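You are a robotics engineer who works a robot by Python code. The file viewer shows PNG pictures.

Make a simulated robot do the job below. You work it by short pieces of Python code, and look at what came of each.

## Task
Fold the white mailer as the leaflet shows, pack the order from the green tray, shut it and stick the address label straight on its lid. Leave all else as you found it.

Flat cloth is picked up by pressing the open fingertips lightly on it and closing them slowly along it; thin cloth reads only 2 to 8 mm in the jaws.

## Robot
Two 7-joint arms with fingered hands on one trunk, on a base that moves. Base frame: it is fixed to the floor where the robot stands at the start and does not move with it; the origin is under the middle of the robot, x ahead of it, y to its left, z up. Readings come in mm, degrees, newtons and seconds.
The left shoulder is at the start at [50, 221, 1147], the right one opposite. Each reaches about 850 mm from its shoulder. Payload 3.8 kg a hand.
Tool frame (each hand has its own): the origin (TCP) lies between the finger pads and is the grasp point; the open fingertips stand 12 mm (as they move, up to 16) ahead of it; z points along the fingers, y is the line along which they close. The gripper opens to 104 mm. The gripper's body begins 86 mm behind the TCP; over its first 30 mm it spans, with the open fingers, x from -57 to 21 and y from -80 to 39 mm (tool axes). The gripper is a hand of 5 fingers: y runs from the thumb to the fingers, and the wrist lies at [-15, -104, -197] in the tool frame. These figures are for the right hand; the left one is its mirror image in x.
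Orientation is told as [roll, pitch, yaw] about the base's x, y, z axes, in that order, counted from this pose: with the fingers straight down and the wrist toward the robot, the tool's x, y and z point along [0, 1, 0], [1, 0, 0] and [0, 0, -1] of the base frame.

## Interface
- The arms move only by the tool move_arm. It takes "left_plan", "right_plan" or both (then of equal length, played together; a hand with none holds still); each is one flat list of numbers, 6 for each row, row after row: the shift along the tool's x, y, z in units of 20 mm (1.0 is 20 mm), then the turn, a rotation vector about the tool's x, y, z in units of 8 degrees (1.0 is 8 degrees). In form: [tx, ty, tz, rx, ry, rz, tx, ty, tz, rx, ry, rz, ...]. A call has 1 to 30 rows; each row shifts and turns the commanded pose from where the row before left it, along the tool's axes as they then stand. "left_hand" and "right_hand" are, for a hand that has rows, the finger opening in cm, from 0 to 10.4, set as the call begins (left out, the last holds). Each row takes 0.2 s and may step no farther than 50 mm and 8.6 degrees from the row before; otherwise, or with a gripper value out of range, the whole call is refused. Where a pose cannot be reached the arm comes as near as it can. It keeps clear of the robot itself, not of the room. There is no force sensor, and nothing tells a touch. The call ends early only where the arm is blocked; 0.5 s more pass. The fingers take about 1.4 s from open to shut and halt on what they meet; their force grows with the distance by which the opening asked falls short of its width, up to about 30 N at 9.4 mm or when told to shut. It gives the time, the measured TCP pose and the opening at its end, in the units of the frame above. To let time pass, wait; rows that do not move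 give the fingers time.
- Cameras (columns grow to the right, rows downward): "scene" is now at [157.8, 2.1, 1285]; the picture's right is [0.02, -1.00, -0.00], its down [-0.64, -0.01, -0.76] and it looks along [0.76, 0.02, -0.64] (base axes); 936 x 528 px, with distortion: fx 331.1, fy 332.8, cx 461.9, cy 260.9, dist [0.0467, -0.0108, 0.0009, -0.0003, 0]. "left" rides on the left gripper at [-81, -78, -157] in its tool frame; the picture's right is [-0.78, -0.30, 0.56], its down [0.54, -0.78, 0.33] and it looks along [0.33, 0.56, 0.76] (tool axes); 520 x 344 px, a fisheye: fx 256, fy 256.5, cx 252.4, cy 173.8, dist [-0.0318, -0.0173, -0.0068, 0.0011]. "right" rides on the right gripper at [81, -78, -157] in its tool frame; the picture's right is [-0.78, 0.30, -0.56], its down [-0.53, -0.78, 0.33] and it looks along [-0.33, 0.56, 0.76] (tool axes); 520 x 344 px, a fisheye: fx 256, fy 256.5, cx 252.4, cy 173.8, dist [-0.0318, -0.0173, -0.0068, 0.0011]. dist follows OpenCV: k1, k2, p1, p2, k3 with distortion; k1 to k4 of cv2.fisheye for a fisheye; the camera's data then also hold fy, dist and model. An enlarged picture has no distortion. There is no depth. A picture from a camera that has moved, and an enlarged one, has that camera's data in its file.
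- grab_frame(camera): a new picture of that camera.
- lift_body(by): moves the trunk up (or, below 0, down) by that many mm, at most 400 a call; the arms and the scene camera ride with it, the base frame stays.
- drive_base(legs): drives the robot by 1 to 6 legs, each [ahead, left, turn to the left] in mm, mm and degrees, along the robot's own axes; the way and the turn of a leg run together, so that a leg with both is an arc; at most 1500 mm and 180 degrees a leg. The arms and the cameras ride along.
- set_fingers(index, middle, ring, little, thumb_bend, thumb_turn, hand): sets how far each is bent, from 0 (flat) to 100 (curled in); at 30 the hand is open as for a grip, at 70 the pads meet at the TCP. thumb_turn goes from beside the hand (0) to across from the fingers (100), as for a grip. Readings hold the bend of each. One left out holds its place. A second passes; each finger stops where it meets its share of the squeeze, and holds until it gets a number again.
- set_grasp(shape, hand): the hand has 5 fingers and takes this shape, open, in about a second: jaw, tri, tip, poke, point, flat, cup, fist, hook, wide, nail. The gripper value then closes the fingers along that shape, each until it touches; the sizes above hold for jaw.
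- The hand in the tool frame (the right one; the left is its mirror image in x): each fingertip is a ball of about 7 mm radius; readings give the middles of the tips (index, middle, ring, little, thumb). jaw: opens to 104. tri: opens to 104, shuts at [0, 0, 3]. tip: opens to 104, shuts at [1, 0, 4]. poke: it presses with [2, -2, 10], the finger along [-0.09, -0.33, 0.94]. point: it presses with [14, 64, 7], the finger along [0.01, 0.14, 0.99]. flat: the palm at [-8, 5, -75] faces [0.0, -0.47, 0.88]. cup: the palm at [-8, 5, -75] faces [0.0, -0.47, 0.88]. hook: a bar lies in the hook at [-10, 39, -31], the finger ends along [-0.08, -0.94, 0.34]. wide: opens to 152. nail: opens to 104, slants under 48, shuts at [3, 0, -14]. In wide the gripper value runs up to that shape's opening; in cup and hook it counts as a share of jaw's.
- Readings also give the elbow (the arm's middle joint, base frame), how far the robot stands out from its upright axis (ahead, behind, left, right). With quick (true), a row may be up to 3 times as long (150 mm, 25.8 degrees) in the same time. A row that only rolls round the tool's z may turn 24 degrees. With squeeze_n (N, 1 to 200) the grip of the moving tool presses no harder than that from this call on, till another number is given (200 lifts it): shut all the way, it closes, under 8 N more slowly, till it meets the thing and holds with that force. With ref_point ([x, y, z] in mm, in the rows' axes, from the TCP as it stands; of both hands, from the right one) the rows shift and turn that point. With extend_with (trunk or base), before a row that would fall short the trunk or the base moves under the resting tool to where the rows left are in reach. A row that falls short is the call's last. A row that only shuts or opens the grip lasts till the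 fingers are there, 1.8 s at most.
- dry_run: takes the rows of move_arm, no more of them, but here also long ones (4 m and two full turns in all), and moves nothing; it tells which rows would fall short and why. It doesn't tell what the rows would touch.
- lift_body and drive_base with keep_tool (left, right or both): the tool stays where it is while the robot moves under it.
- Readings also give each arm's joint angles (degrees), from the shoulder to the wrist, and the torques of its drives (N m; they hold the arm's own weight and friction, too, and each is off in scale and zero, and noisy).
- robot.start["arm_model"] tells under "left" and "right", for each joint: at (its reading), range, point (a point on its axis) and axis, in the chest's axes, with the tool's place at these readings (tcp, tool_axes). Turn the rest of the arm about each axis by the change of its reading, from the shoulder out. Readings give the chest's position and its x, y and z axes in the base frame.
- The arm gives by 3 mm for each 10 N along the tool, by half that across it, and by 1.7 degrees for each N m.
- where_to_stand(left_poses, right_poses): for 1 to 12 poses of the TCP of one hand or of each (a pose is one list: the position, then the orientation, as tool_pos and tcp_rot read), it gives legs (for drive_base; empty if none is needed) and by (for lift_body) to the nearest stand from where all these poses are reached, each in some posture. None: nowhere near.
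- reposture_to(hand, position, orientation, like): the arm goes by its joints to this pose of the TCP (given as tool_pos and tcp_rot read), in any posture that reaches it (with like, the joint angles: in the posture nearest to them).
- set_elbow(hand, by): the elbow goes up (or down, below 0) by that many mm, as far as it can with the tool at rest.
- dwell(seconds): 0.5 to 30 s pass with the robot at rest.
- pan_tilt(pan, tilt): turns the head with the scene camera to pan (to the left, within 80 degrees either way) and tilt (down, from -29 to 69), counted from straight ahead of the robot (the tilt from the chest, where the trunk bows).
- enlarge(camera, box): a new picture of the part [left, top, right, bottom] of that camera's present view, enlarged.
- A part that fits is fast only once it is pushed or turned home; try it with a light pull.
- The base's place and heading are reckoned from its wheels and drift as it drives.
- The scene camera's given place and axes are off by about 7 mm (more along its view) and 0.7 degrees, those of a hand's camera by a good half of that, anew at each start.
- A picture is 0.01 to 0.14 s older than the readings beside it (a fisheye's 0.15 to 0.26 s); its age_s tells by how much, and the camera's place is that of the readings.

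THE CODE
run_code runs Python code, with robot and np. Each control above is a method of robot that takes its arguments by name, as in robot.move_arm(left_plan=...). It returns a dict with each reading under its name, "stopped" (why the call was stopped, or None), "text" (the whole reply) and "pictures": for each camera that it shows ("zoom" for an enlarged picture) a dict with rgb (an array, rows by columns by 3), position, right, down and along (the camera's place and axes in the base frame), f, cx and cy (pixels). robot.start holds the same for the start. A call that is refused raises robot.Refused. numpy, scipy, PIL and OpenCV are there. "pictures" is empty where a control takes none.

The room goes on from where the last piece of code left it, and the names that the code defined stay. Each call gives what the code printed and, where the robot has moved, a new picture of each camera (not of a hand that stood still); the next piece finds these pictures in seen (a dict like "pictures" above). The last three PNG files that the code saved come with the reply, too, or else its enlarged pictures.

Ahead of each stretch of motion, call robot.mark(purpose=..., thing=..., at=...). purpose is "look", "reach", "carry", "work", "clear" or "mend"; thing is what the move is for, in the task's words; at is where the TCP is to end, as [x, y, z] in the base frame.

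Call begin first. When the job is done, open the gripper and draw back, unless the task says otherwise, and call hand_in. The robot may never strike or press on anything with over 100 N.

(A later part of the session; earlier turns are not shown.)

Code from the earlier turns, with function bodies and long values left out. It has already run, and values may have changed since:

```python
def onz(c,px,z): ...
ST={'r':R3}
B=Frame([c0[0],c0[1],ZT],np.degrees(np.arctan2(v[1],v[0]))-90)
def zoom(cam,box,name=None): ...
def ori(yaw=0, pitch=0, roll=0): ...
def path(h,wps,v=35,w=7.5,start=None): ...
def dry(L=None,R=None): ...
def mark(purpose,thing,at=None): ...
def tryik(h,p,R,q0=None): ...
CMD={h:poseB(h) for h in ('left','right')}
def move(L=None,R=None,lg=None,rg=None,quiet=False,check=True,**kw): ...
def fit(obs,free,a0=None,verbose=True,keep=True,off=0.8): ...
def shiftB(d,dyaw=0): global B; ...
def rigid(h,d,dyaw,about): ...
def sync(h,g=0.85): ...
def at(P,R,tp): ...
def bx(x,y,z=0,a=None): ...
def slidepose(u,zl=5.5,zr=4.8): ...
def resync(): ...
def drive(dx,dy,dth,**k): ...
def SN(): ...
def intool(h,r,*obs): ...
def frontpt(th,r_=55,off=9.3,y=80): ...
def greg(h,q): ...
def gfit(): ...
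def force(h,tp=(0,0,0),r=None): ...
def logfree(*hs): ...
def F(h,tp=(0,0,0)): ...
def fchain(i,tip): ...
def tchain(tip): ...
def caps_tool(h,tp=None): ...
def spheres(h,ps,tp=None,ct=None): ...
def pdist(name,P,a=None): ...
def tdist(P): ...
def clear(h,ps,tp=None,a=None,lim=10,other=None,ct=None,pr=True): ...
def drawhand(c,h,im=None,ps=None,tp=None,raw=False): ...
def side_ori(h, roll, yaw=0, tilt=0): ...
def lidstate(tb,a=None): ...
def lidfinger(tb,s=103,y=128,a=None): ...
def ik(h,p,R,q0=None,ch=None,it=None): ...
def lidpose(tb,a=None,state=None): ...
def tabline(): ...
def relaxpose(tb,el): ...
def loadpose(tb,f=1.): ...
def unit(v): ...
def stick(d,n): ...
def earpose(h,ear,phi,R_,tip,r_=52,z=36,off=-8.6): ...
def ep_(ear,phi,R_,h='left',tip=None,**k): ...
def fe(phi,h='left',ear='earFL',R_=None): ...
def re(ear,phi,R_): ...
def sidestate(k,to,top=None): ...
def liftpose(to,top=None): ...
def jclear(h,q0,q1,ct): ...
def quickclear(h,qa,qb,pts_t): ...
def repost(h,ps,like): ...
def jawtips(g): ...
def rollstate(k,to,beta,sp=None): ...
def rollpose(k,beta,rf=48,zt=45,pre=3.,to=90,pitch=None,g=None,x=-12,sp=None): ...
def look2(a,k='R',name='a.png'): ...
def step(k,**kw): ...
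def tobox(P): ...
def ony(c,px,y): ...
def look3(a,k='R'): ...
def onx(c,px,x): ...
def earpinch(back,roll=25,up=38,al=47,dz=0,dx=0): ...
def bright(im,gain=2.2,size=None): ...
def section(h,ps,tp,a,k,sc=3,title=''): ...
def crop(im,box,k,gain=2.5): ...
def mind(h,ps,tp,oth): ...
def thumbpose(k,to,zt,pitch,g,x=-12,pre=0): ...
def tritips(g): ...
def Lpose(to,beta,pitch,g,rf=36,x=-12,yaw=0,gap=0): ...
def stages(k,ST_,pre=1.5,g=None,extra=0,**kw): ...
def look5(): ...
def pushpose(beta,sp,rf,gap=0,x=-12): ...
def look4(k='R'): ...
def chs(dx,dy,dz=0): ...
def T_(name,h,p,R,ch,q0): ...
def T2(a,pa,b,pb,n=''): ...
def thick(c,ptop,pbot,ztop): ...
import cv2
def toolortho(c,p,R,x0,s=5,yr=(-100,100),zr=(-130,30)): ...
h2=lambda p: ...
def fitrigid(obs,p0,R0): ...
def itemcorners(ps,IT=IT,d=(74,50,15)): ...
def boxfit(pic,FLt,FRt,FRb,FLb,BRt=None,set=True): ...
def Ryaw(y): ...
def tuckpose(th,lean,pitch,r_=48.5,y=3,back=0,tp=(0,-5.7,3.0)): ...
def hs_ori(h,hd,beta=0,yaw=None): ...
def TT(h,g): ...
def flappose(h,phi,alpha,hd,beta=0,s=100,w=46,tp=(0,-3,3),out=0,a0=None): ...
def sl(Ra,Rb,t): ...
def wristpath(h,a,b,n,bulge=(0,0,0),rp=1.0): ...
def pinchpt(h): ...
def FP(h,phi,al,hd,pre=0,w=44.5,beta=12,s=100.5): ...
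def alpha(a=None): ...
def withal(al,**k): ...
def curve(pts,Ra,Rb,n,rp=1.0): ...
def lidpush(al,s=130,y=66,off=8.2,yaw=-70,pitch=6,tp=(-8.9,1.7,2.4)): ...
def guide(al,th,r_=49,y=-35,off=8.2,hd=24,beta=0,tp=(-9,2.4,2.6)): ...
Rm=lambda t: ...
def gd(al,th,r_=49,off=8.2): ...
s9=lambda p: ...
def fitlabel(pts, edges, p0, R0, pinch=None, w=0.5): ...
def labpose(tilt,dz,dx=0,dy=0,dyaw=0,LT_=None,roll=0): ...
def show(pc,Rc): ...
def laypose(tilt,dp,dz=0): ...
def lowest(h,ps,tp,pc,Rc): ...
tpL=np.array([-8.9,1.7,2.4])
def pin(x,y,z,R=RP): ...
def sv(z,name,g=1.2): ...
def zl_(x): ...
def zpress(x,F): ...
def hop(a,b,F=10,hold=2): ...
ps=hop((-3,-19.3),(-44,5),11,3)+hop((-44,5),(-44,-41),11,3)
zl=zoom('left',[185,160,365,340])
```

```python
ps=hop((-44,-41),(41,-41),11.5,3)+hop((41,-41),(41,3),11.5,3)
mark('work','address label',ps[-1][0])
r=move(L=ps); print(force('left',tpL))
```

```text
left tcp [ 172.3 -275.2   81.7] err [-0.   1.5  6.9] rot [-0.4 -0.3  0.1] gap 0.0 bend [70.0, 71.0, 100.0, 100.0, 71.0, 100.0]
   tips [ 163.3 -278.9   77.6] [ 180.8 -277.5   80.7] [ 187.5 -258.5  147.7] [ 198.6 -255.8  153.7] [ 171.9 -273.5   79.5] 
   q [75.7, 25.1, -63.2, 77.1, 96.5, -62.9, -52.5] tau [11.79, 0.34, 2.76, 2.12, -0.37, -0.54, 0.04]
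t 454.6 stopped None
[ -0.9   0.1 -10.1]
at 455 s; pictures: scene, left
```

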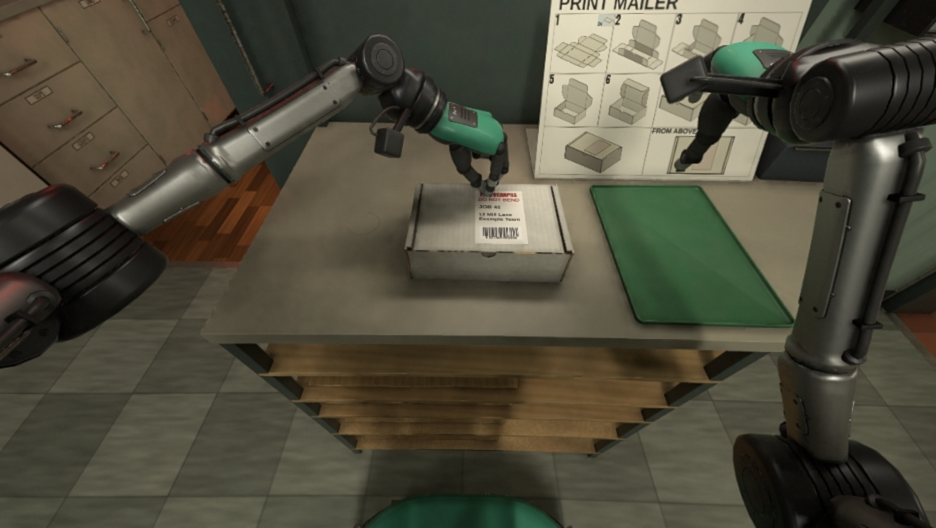

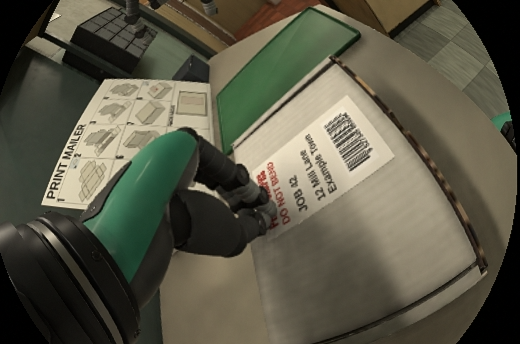

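```python
z0=zoom('scene',[395,165,585,290],'a.png')
zz=zpress(41,5.0)
ps=[pin(41,3,zpress(41,7)),pin(41,4,zz),pin(41,6.5,zz),pin(41,9,zz),pin(41,12,zz)]
mark('work','address label',ps[-1][0])
r=move(L=ps); print(force('left',tpL))
```

```text
left tcp [ 173.7 -267.7   82.5] err [1.4 0.1 3.3] rot [-0.4 -0.1  0.1] gap 0.0 bend [70.0, 71.0, 100.0, 100.0, 71.0, 100.0]
   tips [ 165.4 -271.8   77.9] [ 182.2 -269.9   81.5] [ 189.  -250.9  148.5] [ 200.2 -248.3  154.5] [ 173.3 -266.    80.3] 
   q [75.4, 26.1, -62.7, 77.5, 96.9, -63.6, -53.0] tau [13.93, 1.68, 5.49, 2.18, -0.29, -0.16, -0.08]
t 455.9 stopped None
[ 0.1  2.6 -4.9]
at 456 s; pictures: scene, left, a.png
```

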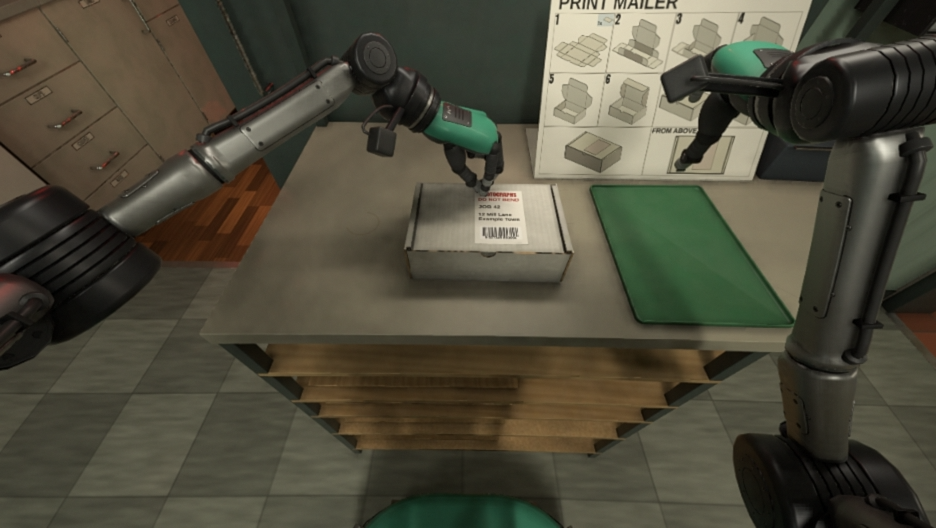

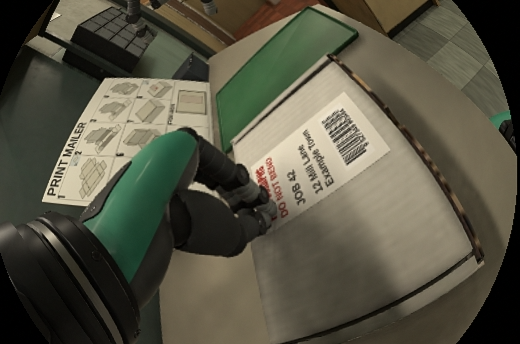

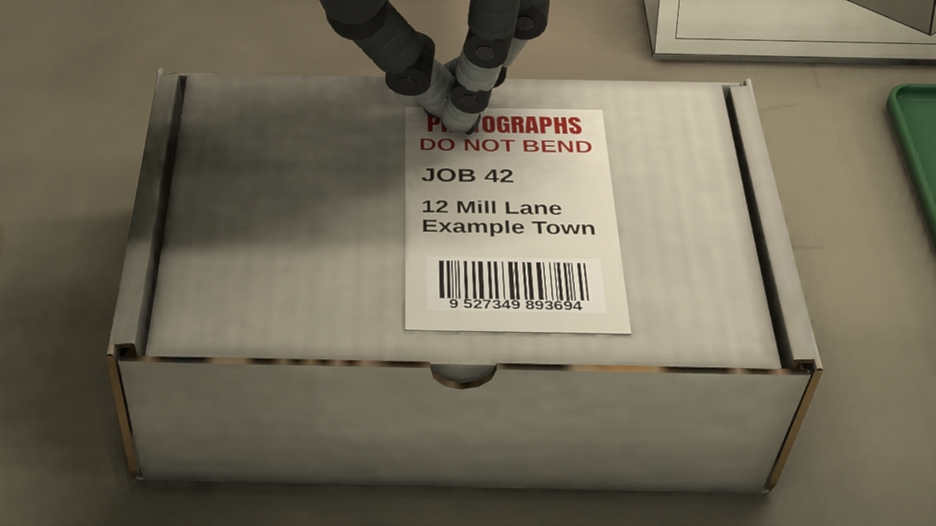

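```python
z1=zoom('scene',[395,165,585,290],'b.png')
def shift(a,b,box):
    x0,y0,x1,y1=box; A=cv2.cvtColor(a['rgb'],cv2.COLOR_RGB2GRAY).astype(np.float32); Bm=cv2.cvtColor(b['rgb'],cv2.COLOR_RGB2GRAY).astype(np.float32)
    m=cv2.matchTemplate(Bm[y0-30:y1+30,x0-30:x1+30],A[y0:y1,x0:x1],cv2.TM_CCOEFF_NORMED); _,v_,_,l=cv2.minMaxLoc(m)
    i,j=l; sx=0.5*(m[j,i-1]-m[j,i+1])/(m[j,i-1]-2*m[j,i]+m[j,i+1]); sy=0.5*(m[j-1,i]-m[j+1,i])/(m[j-1,i]-2*m[j,i]+m[j+1,i])
    return (round(i-30+float(sx),1),round(j-30+float(sy),1),round(v_,2))
for n_,b_ in dict(barcode=(430,250,610,315),text=(415,165,600,238),photo=(530,110,600,155),boxFL=(100,330,160,385),boxFR=(770,345,830,400),boxBR=(715,72,760,110),tray=(880,80,905,130),leaflet=(640,35,700,66)).items(): print(n_,shift(z0,z1,b_))
print([force('left',tpL,robot.enlarge(camera='scene',box=[0,0,200,120])) if False else None])
```

```text
barcode (-1.1, 0.1, 0.98)
text (-1.2, -0.2, 0.98)
photo (-1.3, -0.6, 0.97)
boxFL (-1.7, 0.2, 0.98)
boxFR (-0.9, -0.1, 1.0)
boxBR (-0.9, -0.6, 0.99)
tray (-0.4, -0.9, 0.99)
leaflet (-0.8, -0.7, 0.98)
[None]
at 456 s; pictures: b.png
```

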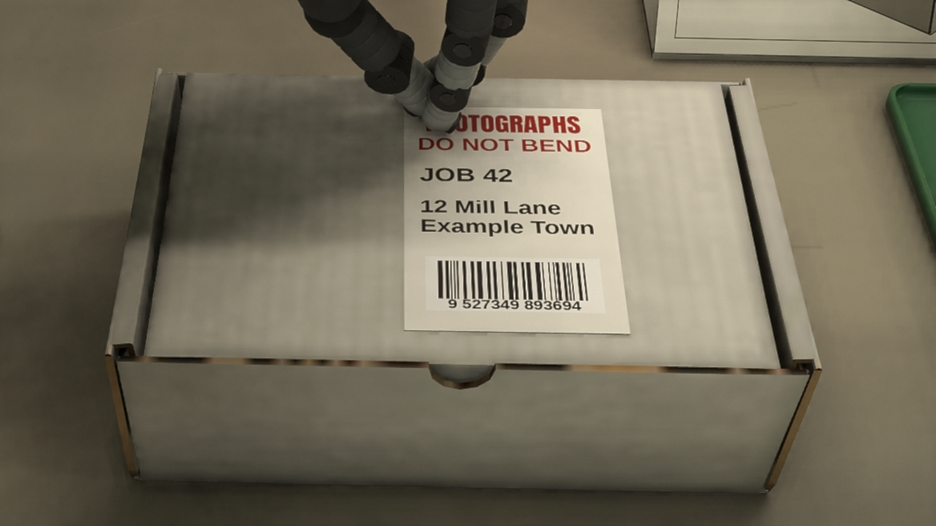

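```python
p0,R0_=CMD['left']
W=[(p0+np.array([0,1,9]),R0_),((168,-245,125),ori(-85,12,6)),((155,-175,170),ori(-70,16,3)),((135,-85,200),ori(-52,20,0)),((120,-10,210),ori(-40,22,0))]
Ll_=[W[0]]+path('left',W[1:],v=36,w=6,start=W[0])
print(len(Ll_))
for i,p_ in enumerate(Ll_[:6]): clear('left',p_,TT('left',min(80,15*(i+1))),lim=20)
t_=dry(Ll_,None); print(t_[:200])
if 'fall short' not in t_:
    mark('clear','address label',Ll_[-1][0])
    r=move(L=Ll_,lg=8)
```

```text
12
   left lid/thumb3 4, lid/index3 8, lid/middle3 10, back/middle3 16, back/thumb3 19
   left 
   left 
   left 
   left 
   left 
every row is in reach
left fingertips at the last pose, as now bent (base frame): [[701.0, 921.0, 1059.0], [715.0, 931.0, 1059.0], [717.0, 966.0, 1120.0], [726.0, 975.0, 1123.0], [706.0, 931.0, 1058.0
left tcp [120.2  -9.  209.5] err [ 0.2  1.  -0.5] rot [-0.2  0.2  0.2] gap 78.0 bend [39.0, 39.0, 95.0, 96.0, 41.0, 98.0]
   tips [148.4 -45.  223. ] [161.  -30.4 223.4] [115.5  27.6 258.5] [119.1  38.4 264.2] [ 86.9  19.1 188.8] 
   q [65.0, 80.9, -45.4, 114.1, 102.8, -45.2, -13.8] tau [10.08, 4.5, 7.94, 0.44, 0.07, 0.89, 0.07]
t 458.9 stopped None
at 459 s; pictures: scene, left
```

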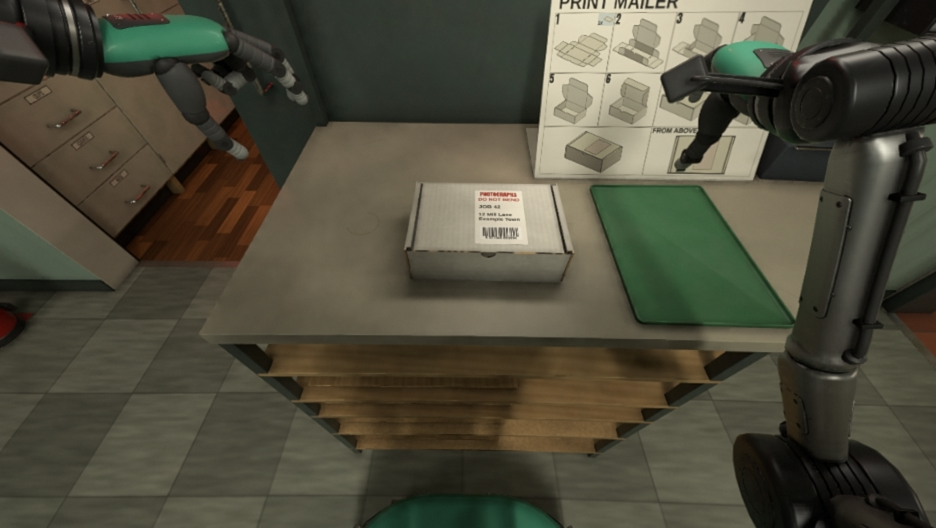

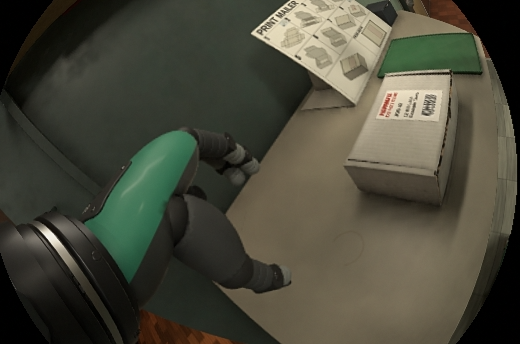

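```python
zs=zoom('scene',[395,165,585,290],'a.png')
zl=zoom('left',[325,60,475,210]); sv(zl,'b.png',1.3)
zr=zoom('right',[0,165,150,315]); sv(zr,'c.png',1.2)
```

```text
at 459 s; pictures: a.png, b.png, c.png
```

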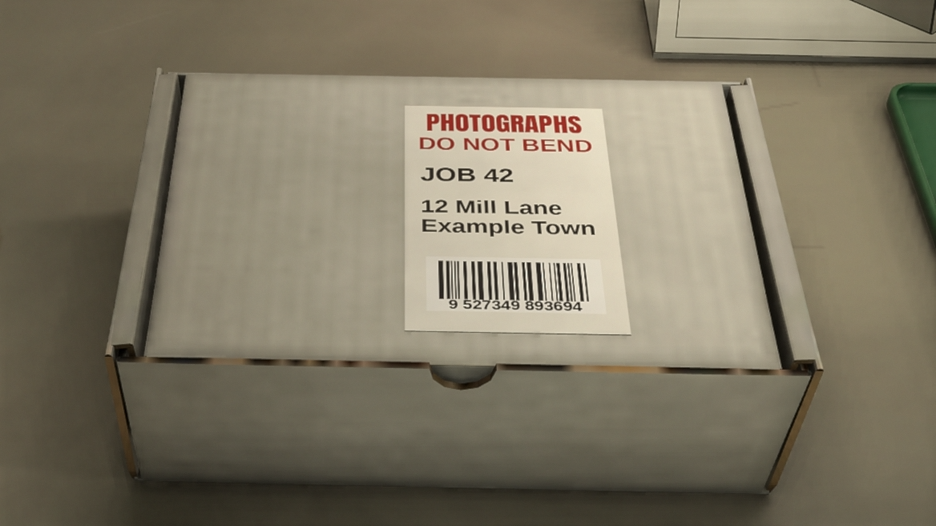

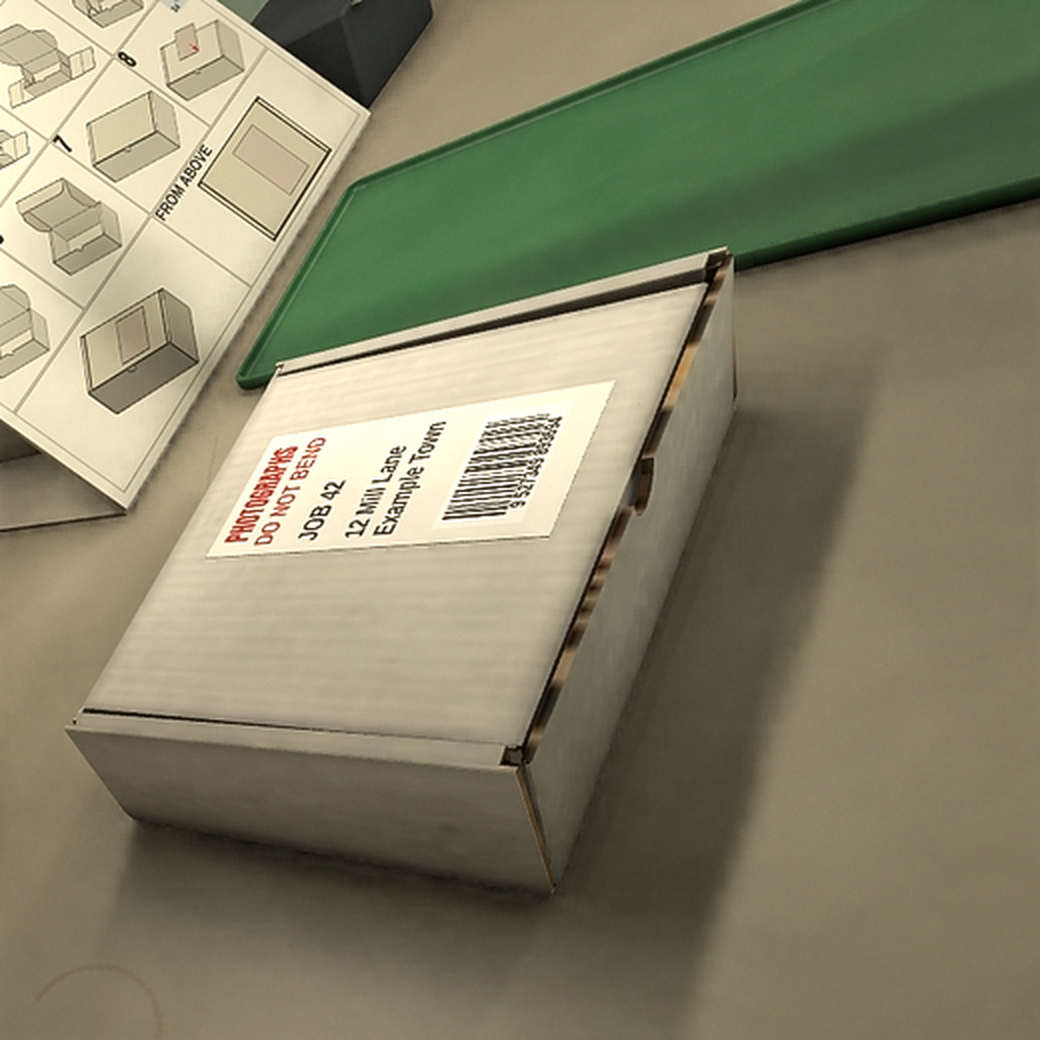

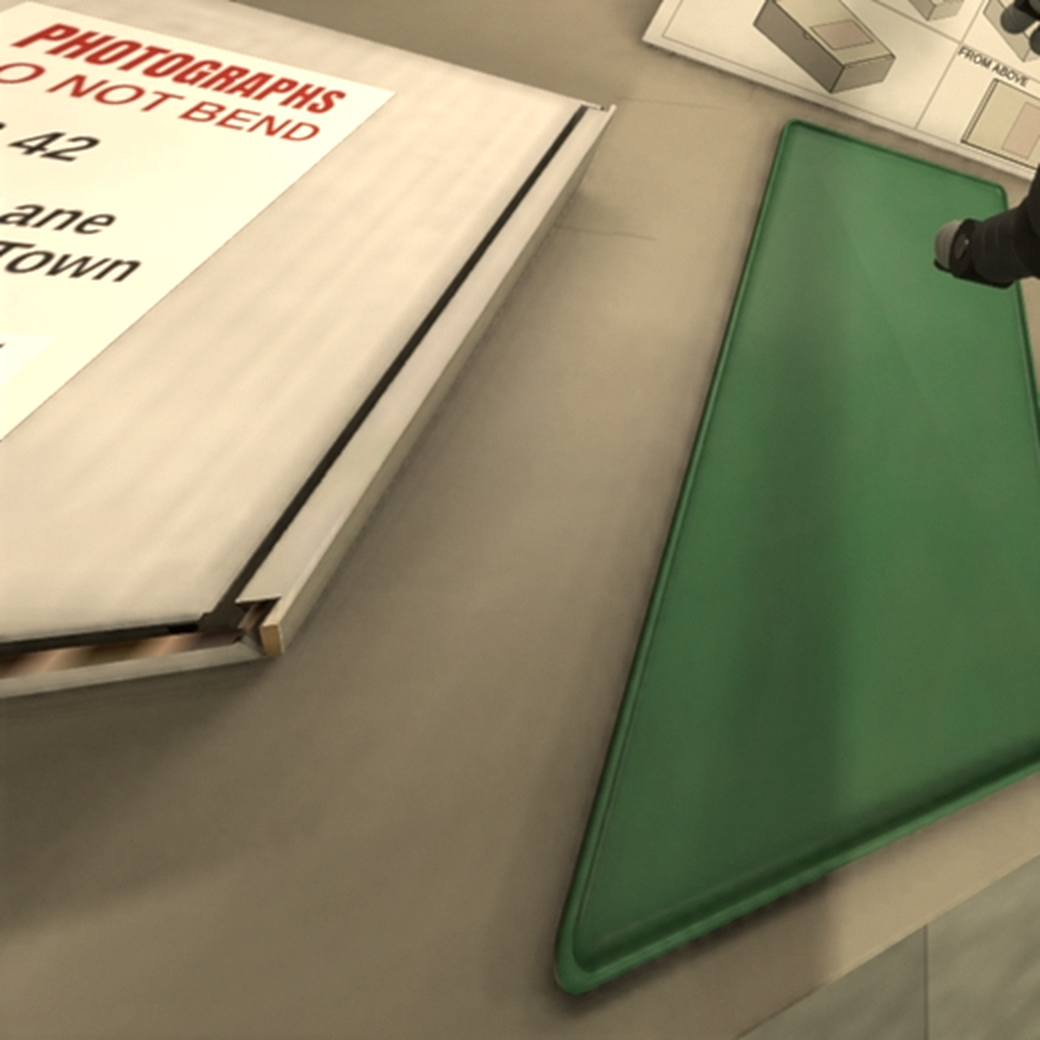

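```python
r=robot.dwell(seconds=2); ST['r']=r
z2=zoom('scene',[395,165,585,290],'a.png')
for n_,b_ in dict(barcode=(430,250,610,315),photo=(420,110,600,155),boxFL=(100,330,160,385),notch=(420,350,510,395),leaflet=(640,35,700,66)).items(): print(n_,shift(zs,z2,b_))
c=B.cam(z2)
Lc=[tobox(onz(c,p,zl_(x)+.3)) for p,x in [((404.5,105.5),55),((602.5,109),55),((404.5,331),-58),((631,335),-58)]]
Bk=[tobox(onz(c,p,70)) for p in [(185,73),(722,84)]]; Fr=[tobox(onz(c,p,69.5)) for p in [(106,354),(823,370)]]
print(np.round(Lc,1),np.round(Bk,1),np.round(Fr,1))
ang=lambda a,b:np.degrees(np.arctan2(b[0]-a[0],a[1]-b[1]))
print('label far/near',ang(Lc[0],Lc[1]),ang(Lc[2],Lc[3]),'box back/front',ang(*Bk),ang(*Fr),'centre',np.mean(Lc,0).round(1))
```

```text
barcode (0.3, -0.2, 0.95)
photo (0.3, -0.0, 0.98)
boxFL (0.5, -0.2, 0.98)
notch (0.3, -0.1, 1.0)
leaflet (0.2, 0.1, 0.99)
[[ 54.6  19.1  70.1]
 [ 54.5 -57.1  70.1]
 [-59.9  18.8  66.6]
 [-59.7 -57.2  66.6]] [[  72.5  105.9   70. ]
 [  71.2 -105.3   70. ]] [[ -75.4  117.    69.5]
 [ -76.1 -117.4   69.5]]
label far/near -0.07253130743438409 0.15546798544428422 box back/front -0.3630699494954865 -0.17338252180805705 centre [ -2.6 -19.1  68.3]
at 461 s; pictures: scene, a.png
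```

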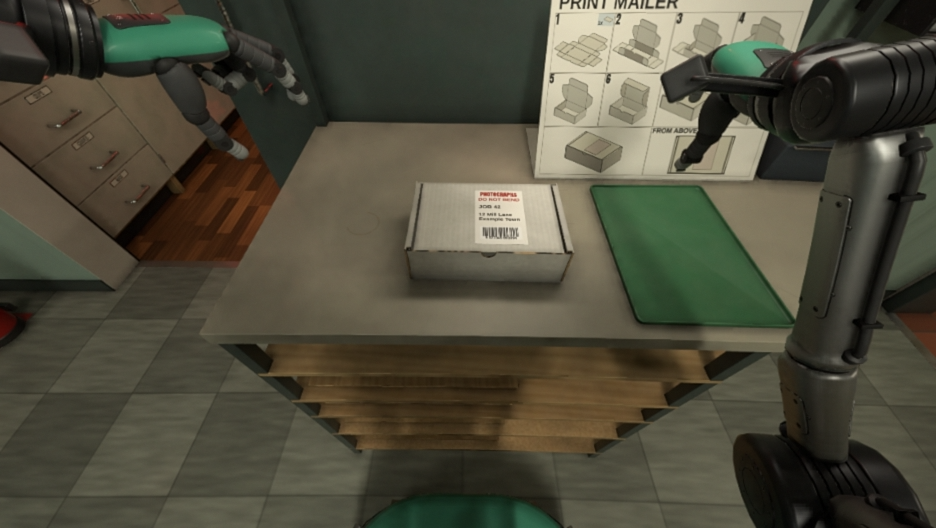

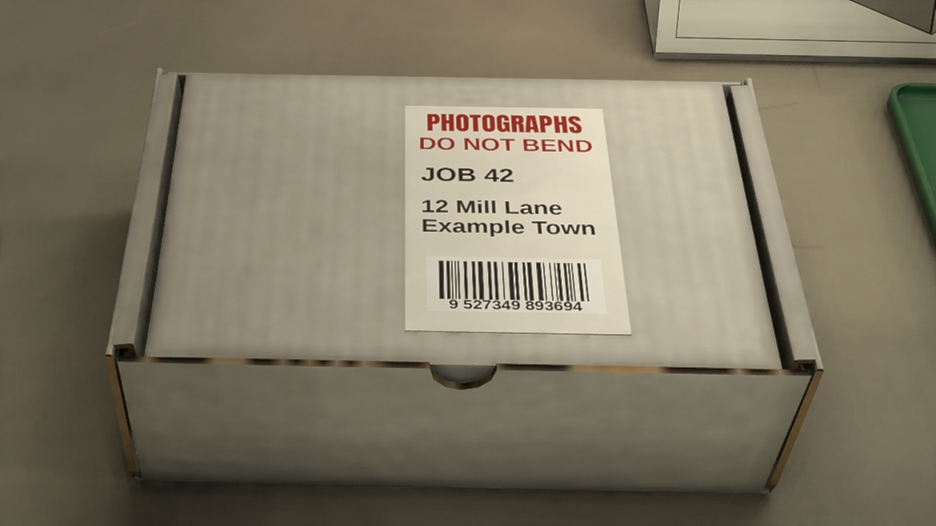

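Request:
hand_in()

```text
Handed in.
```

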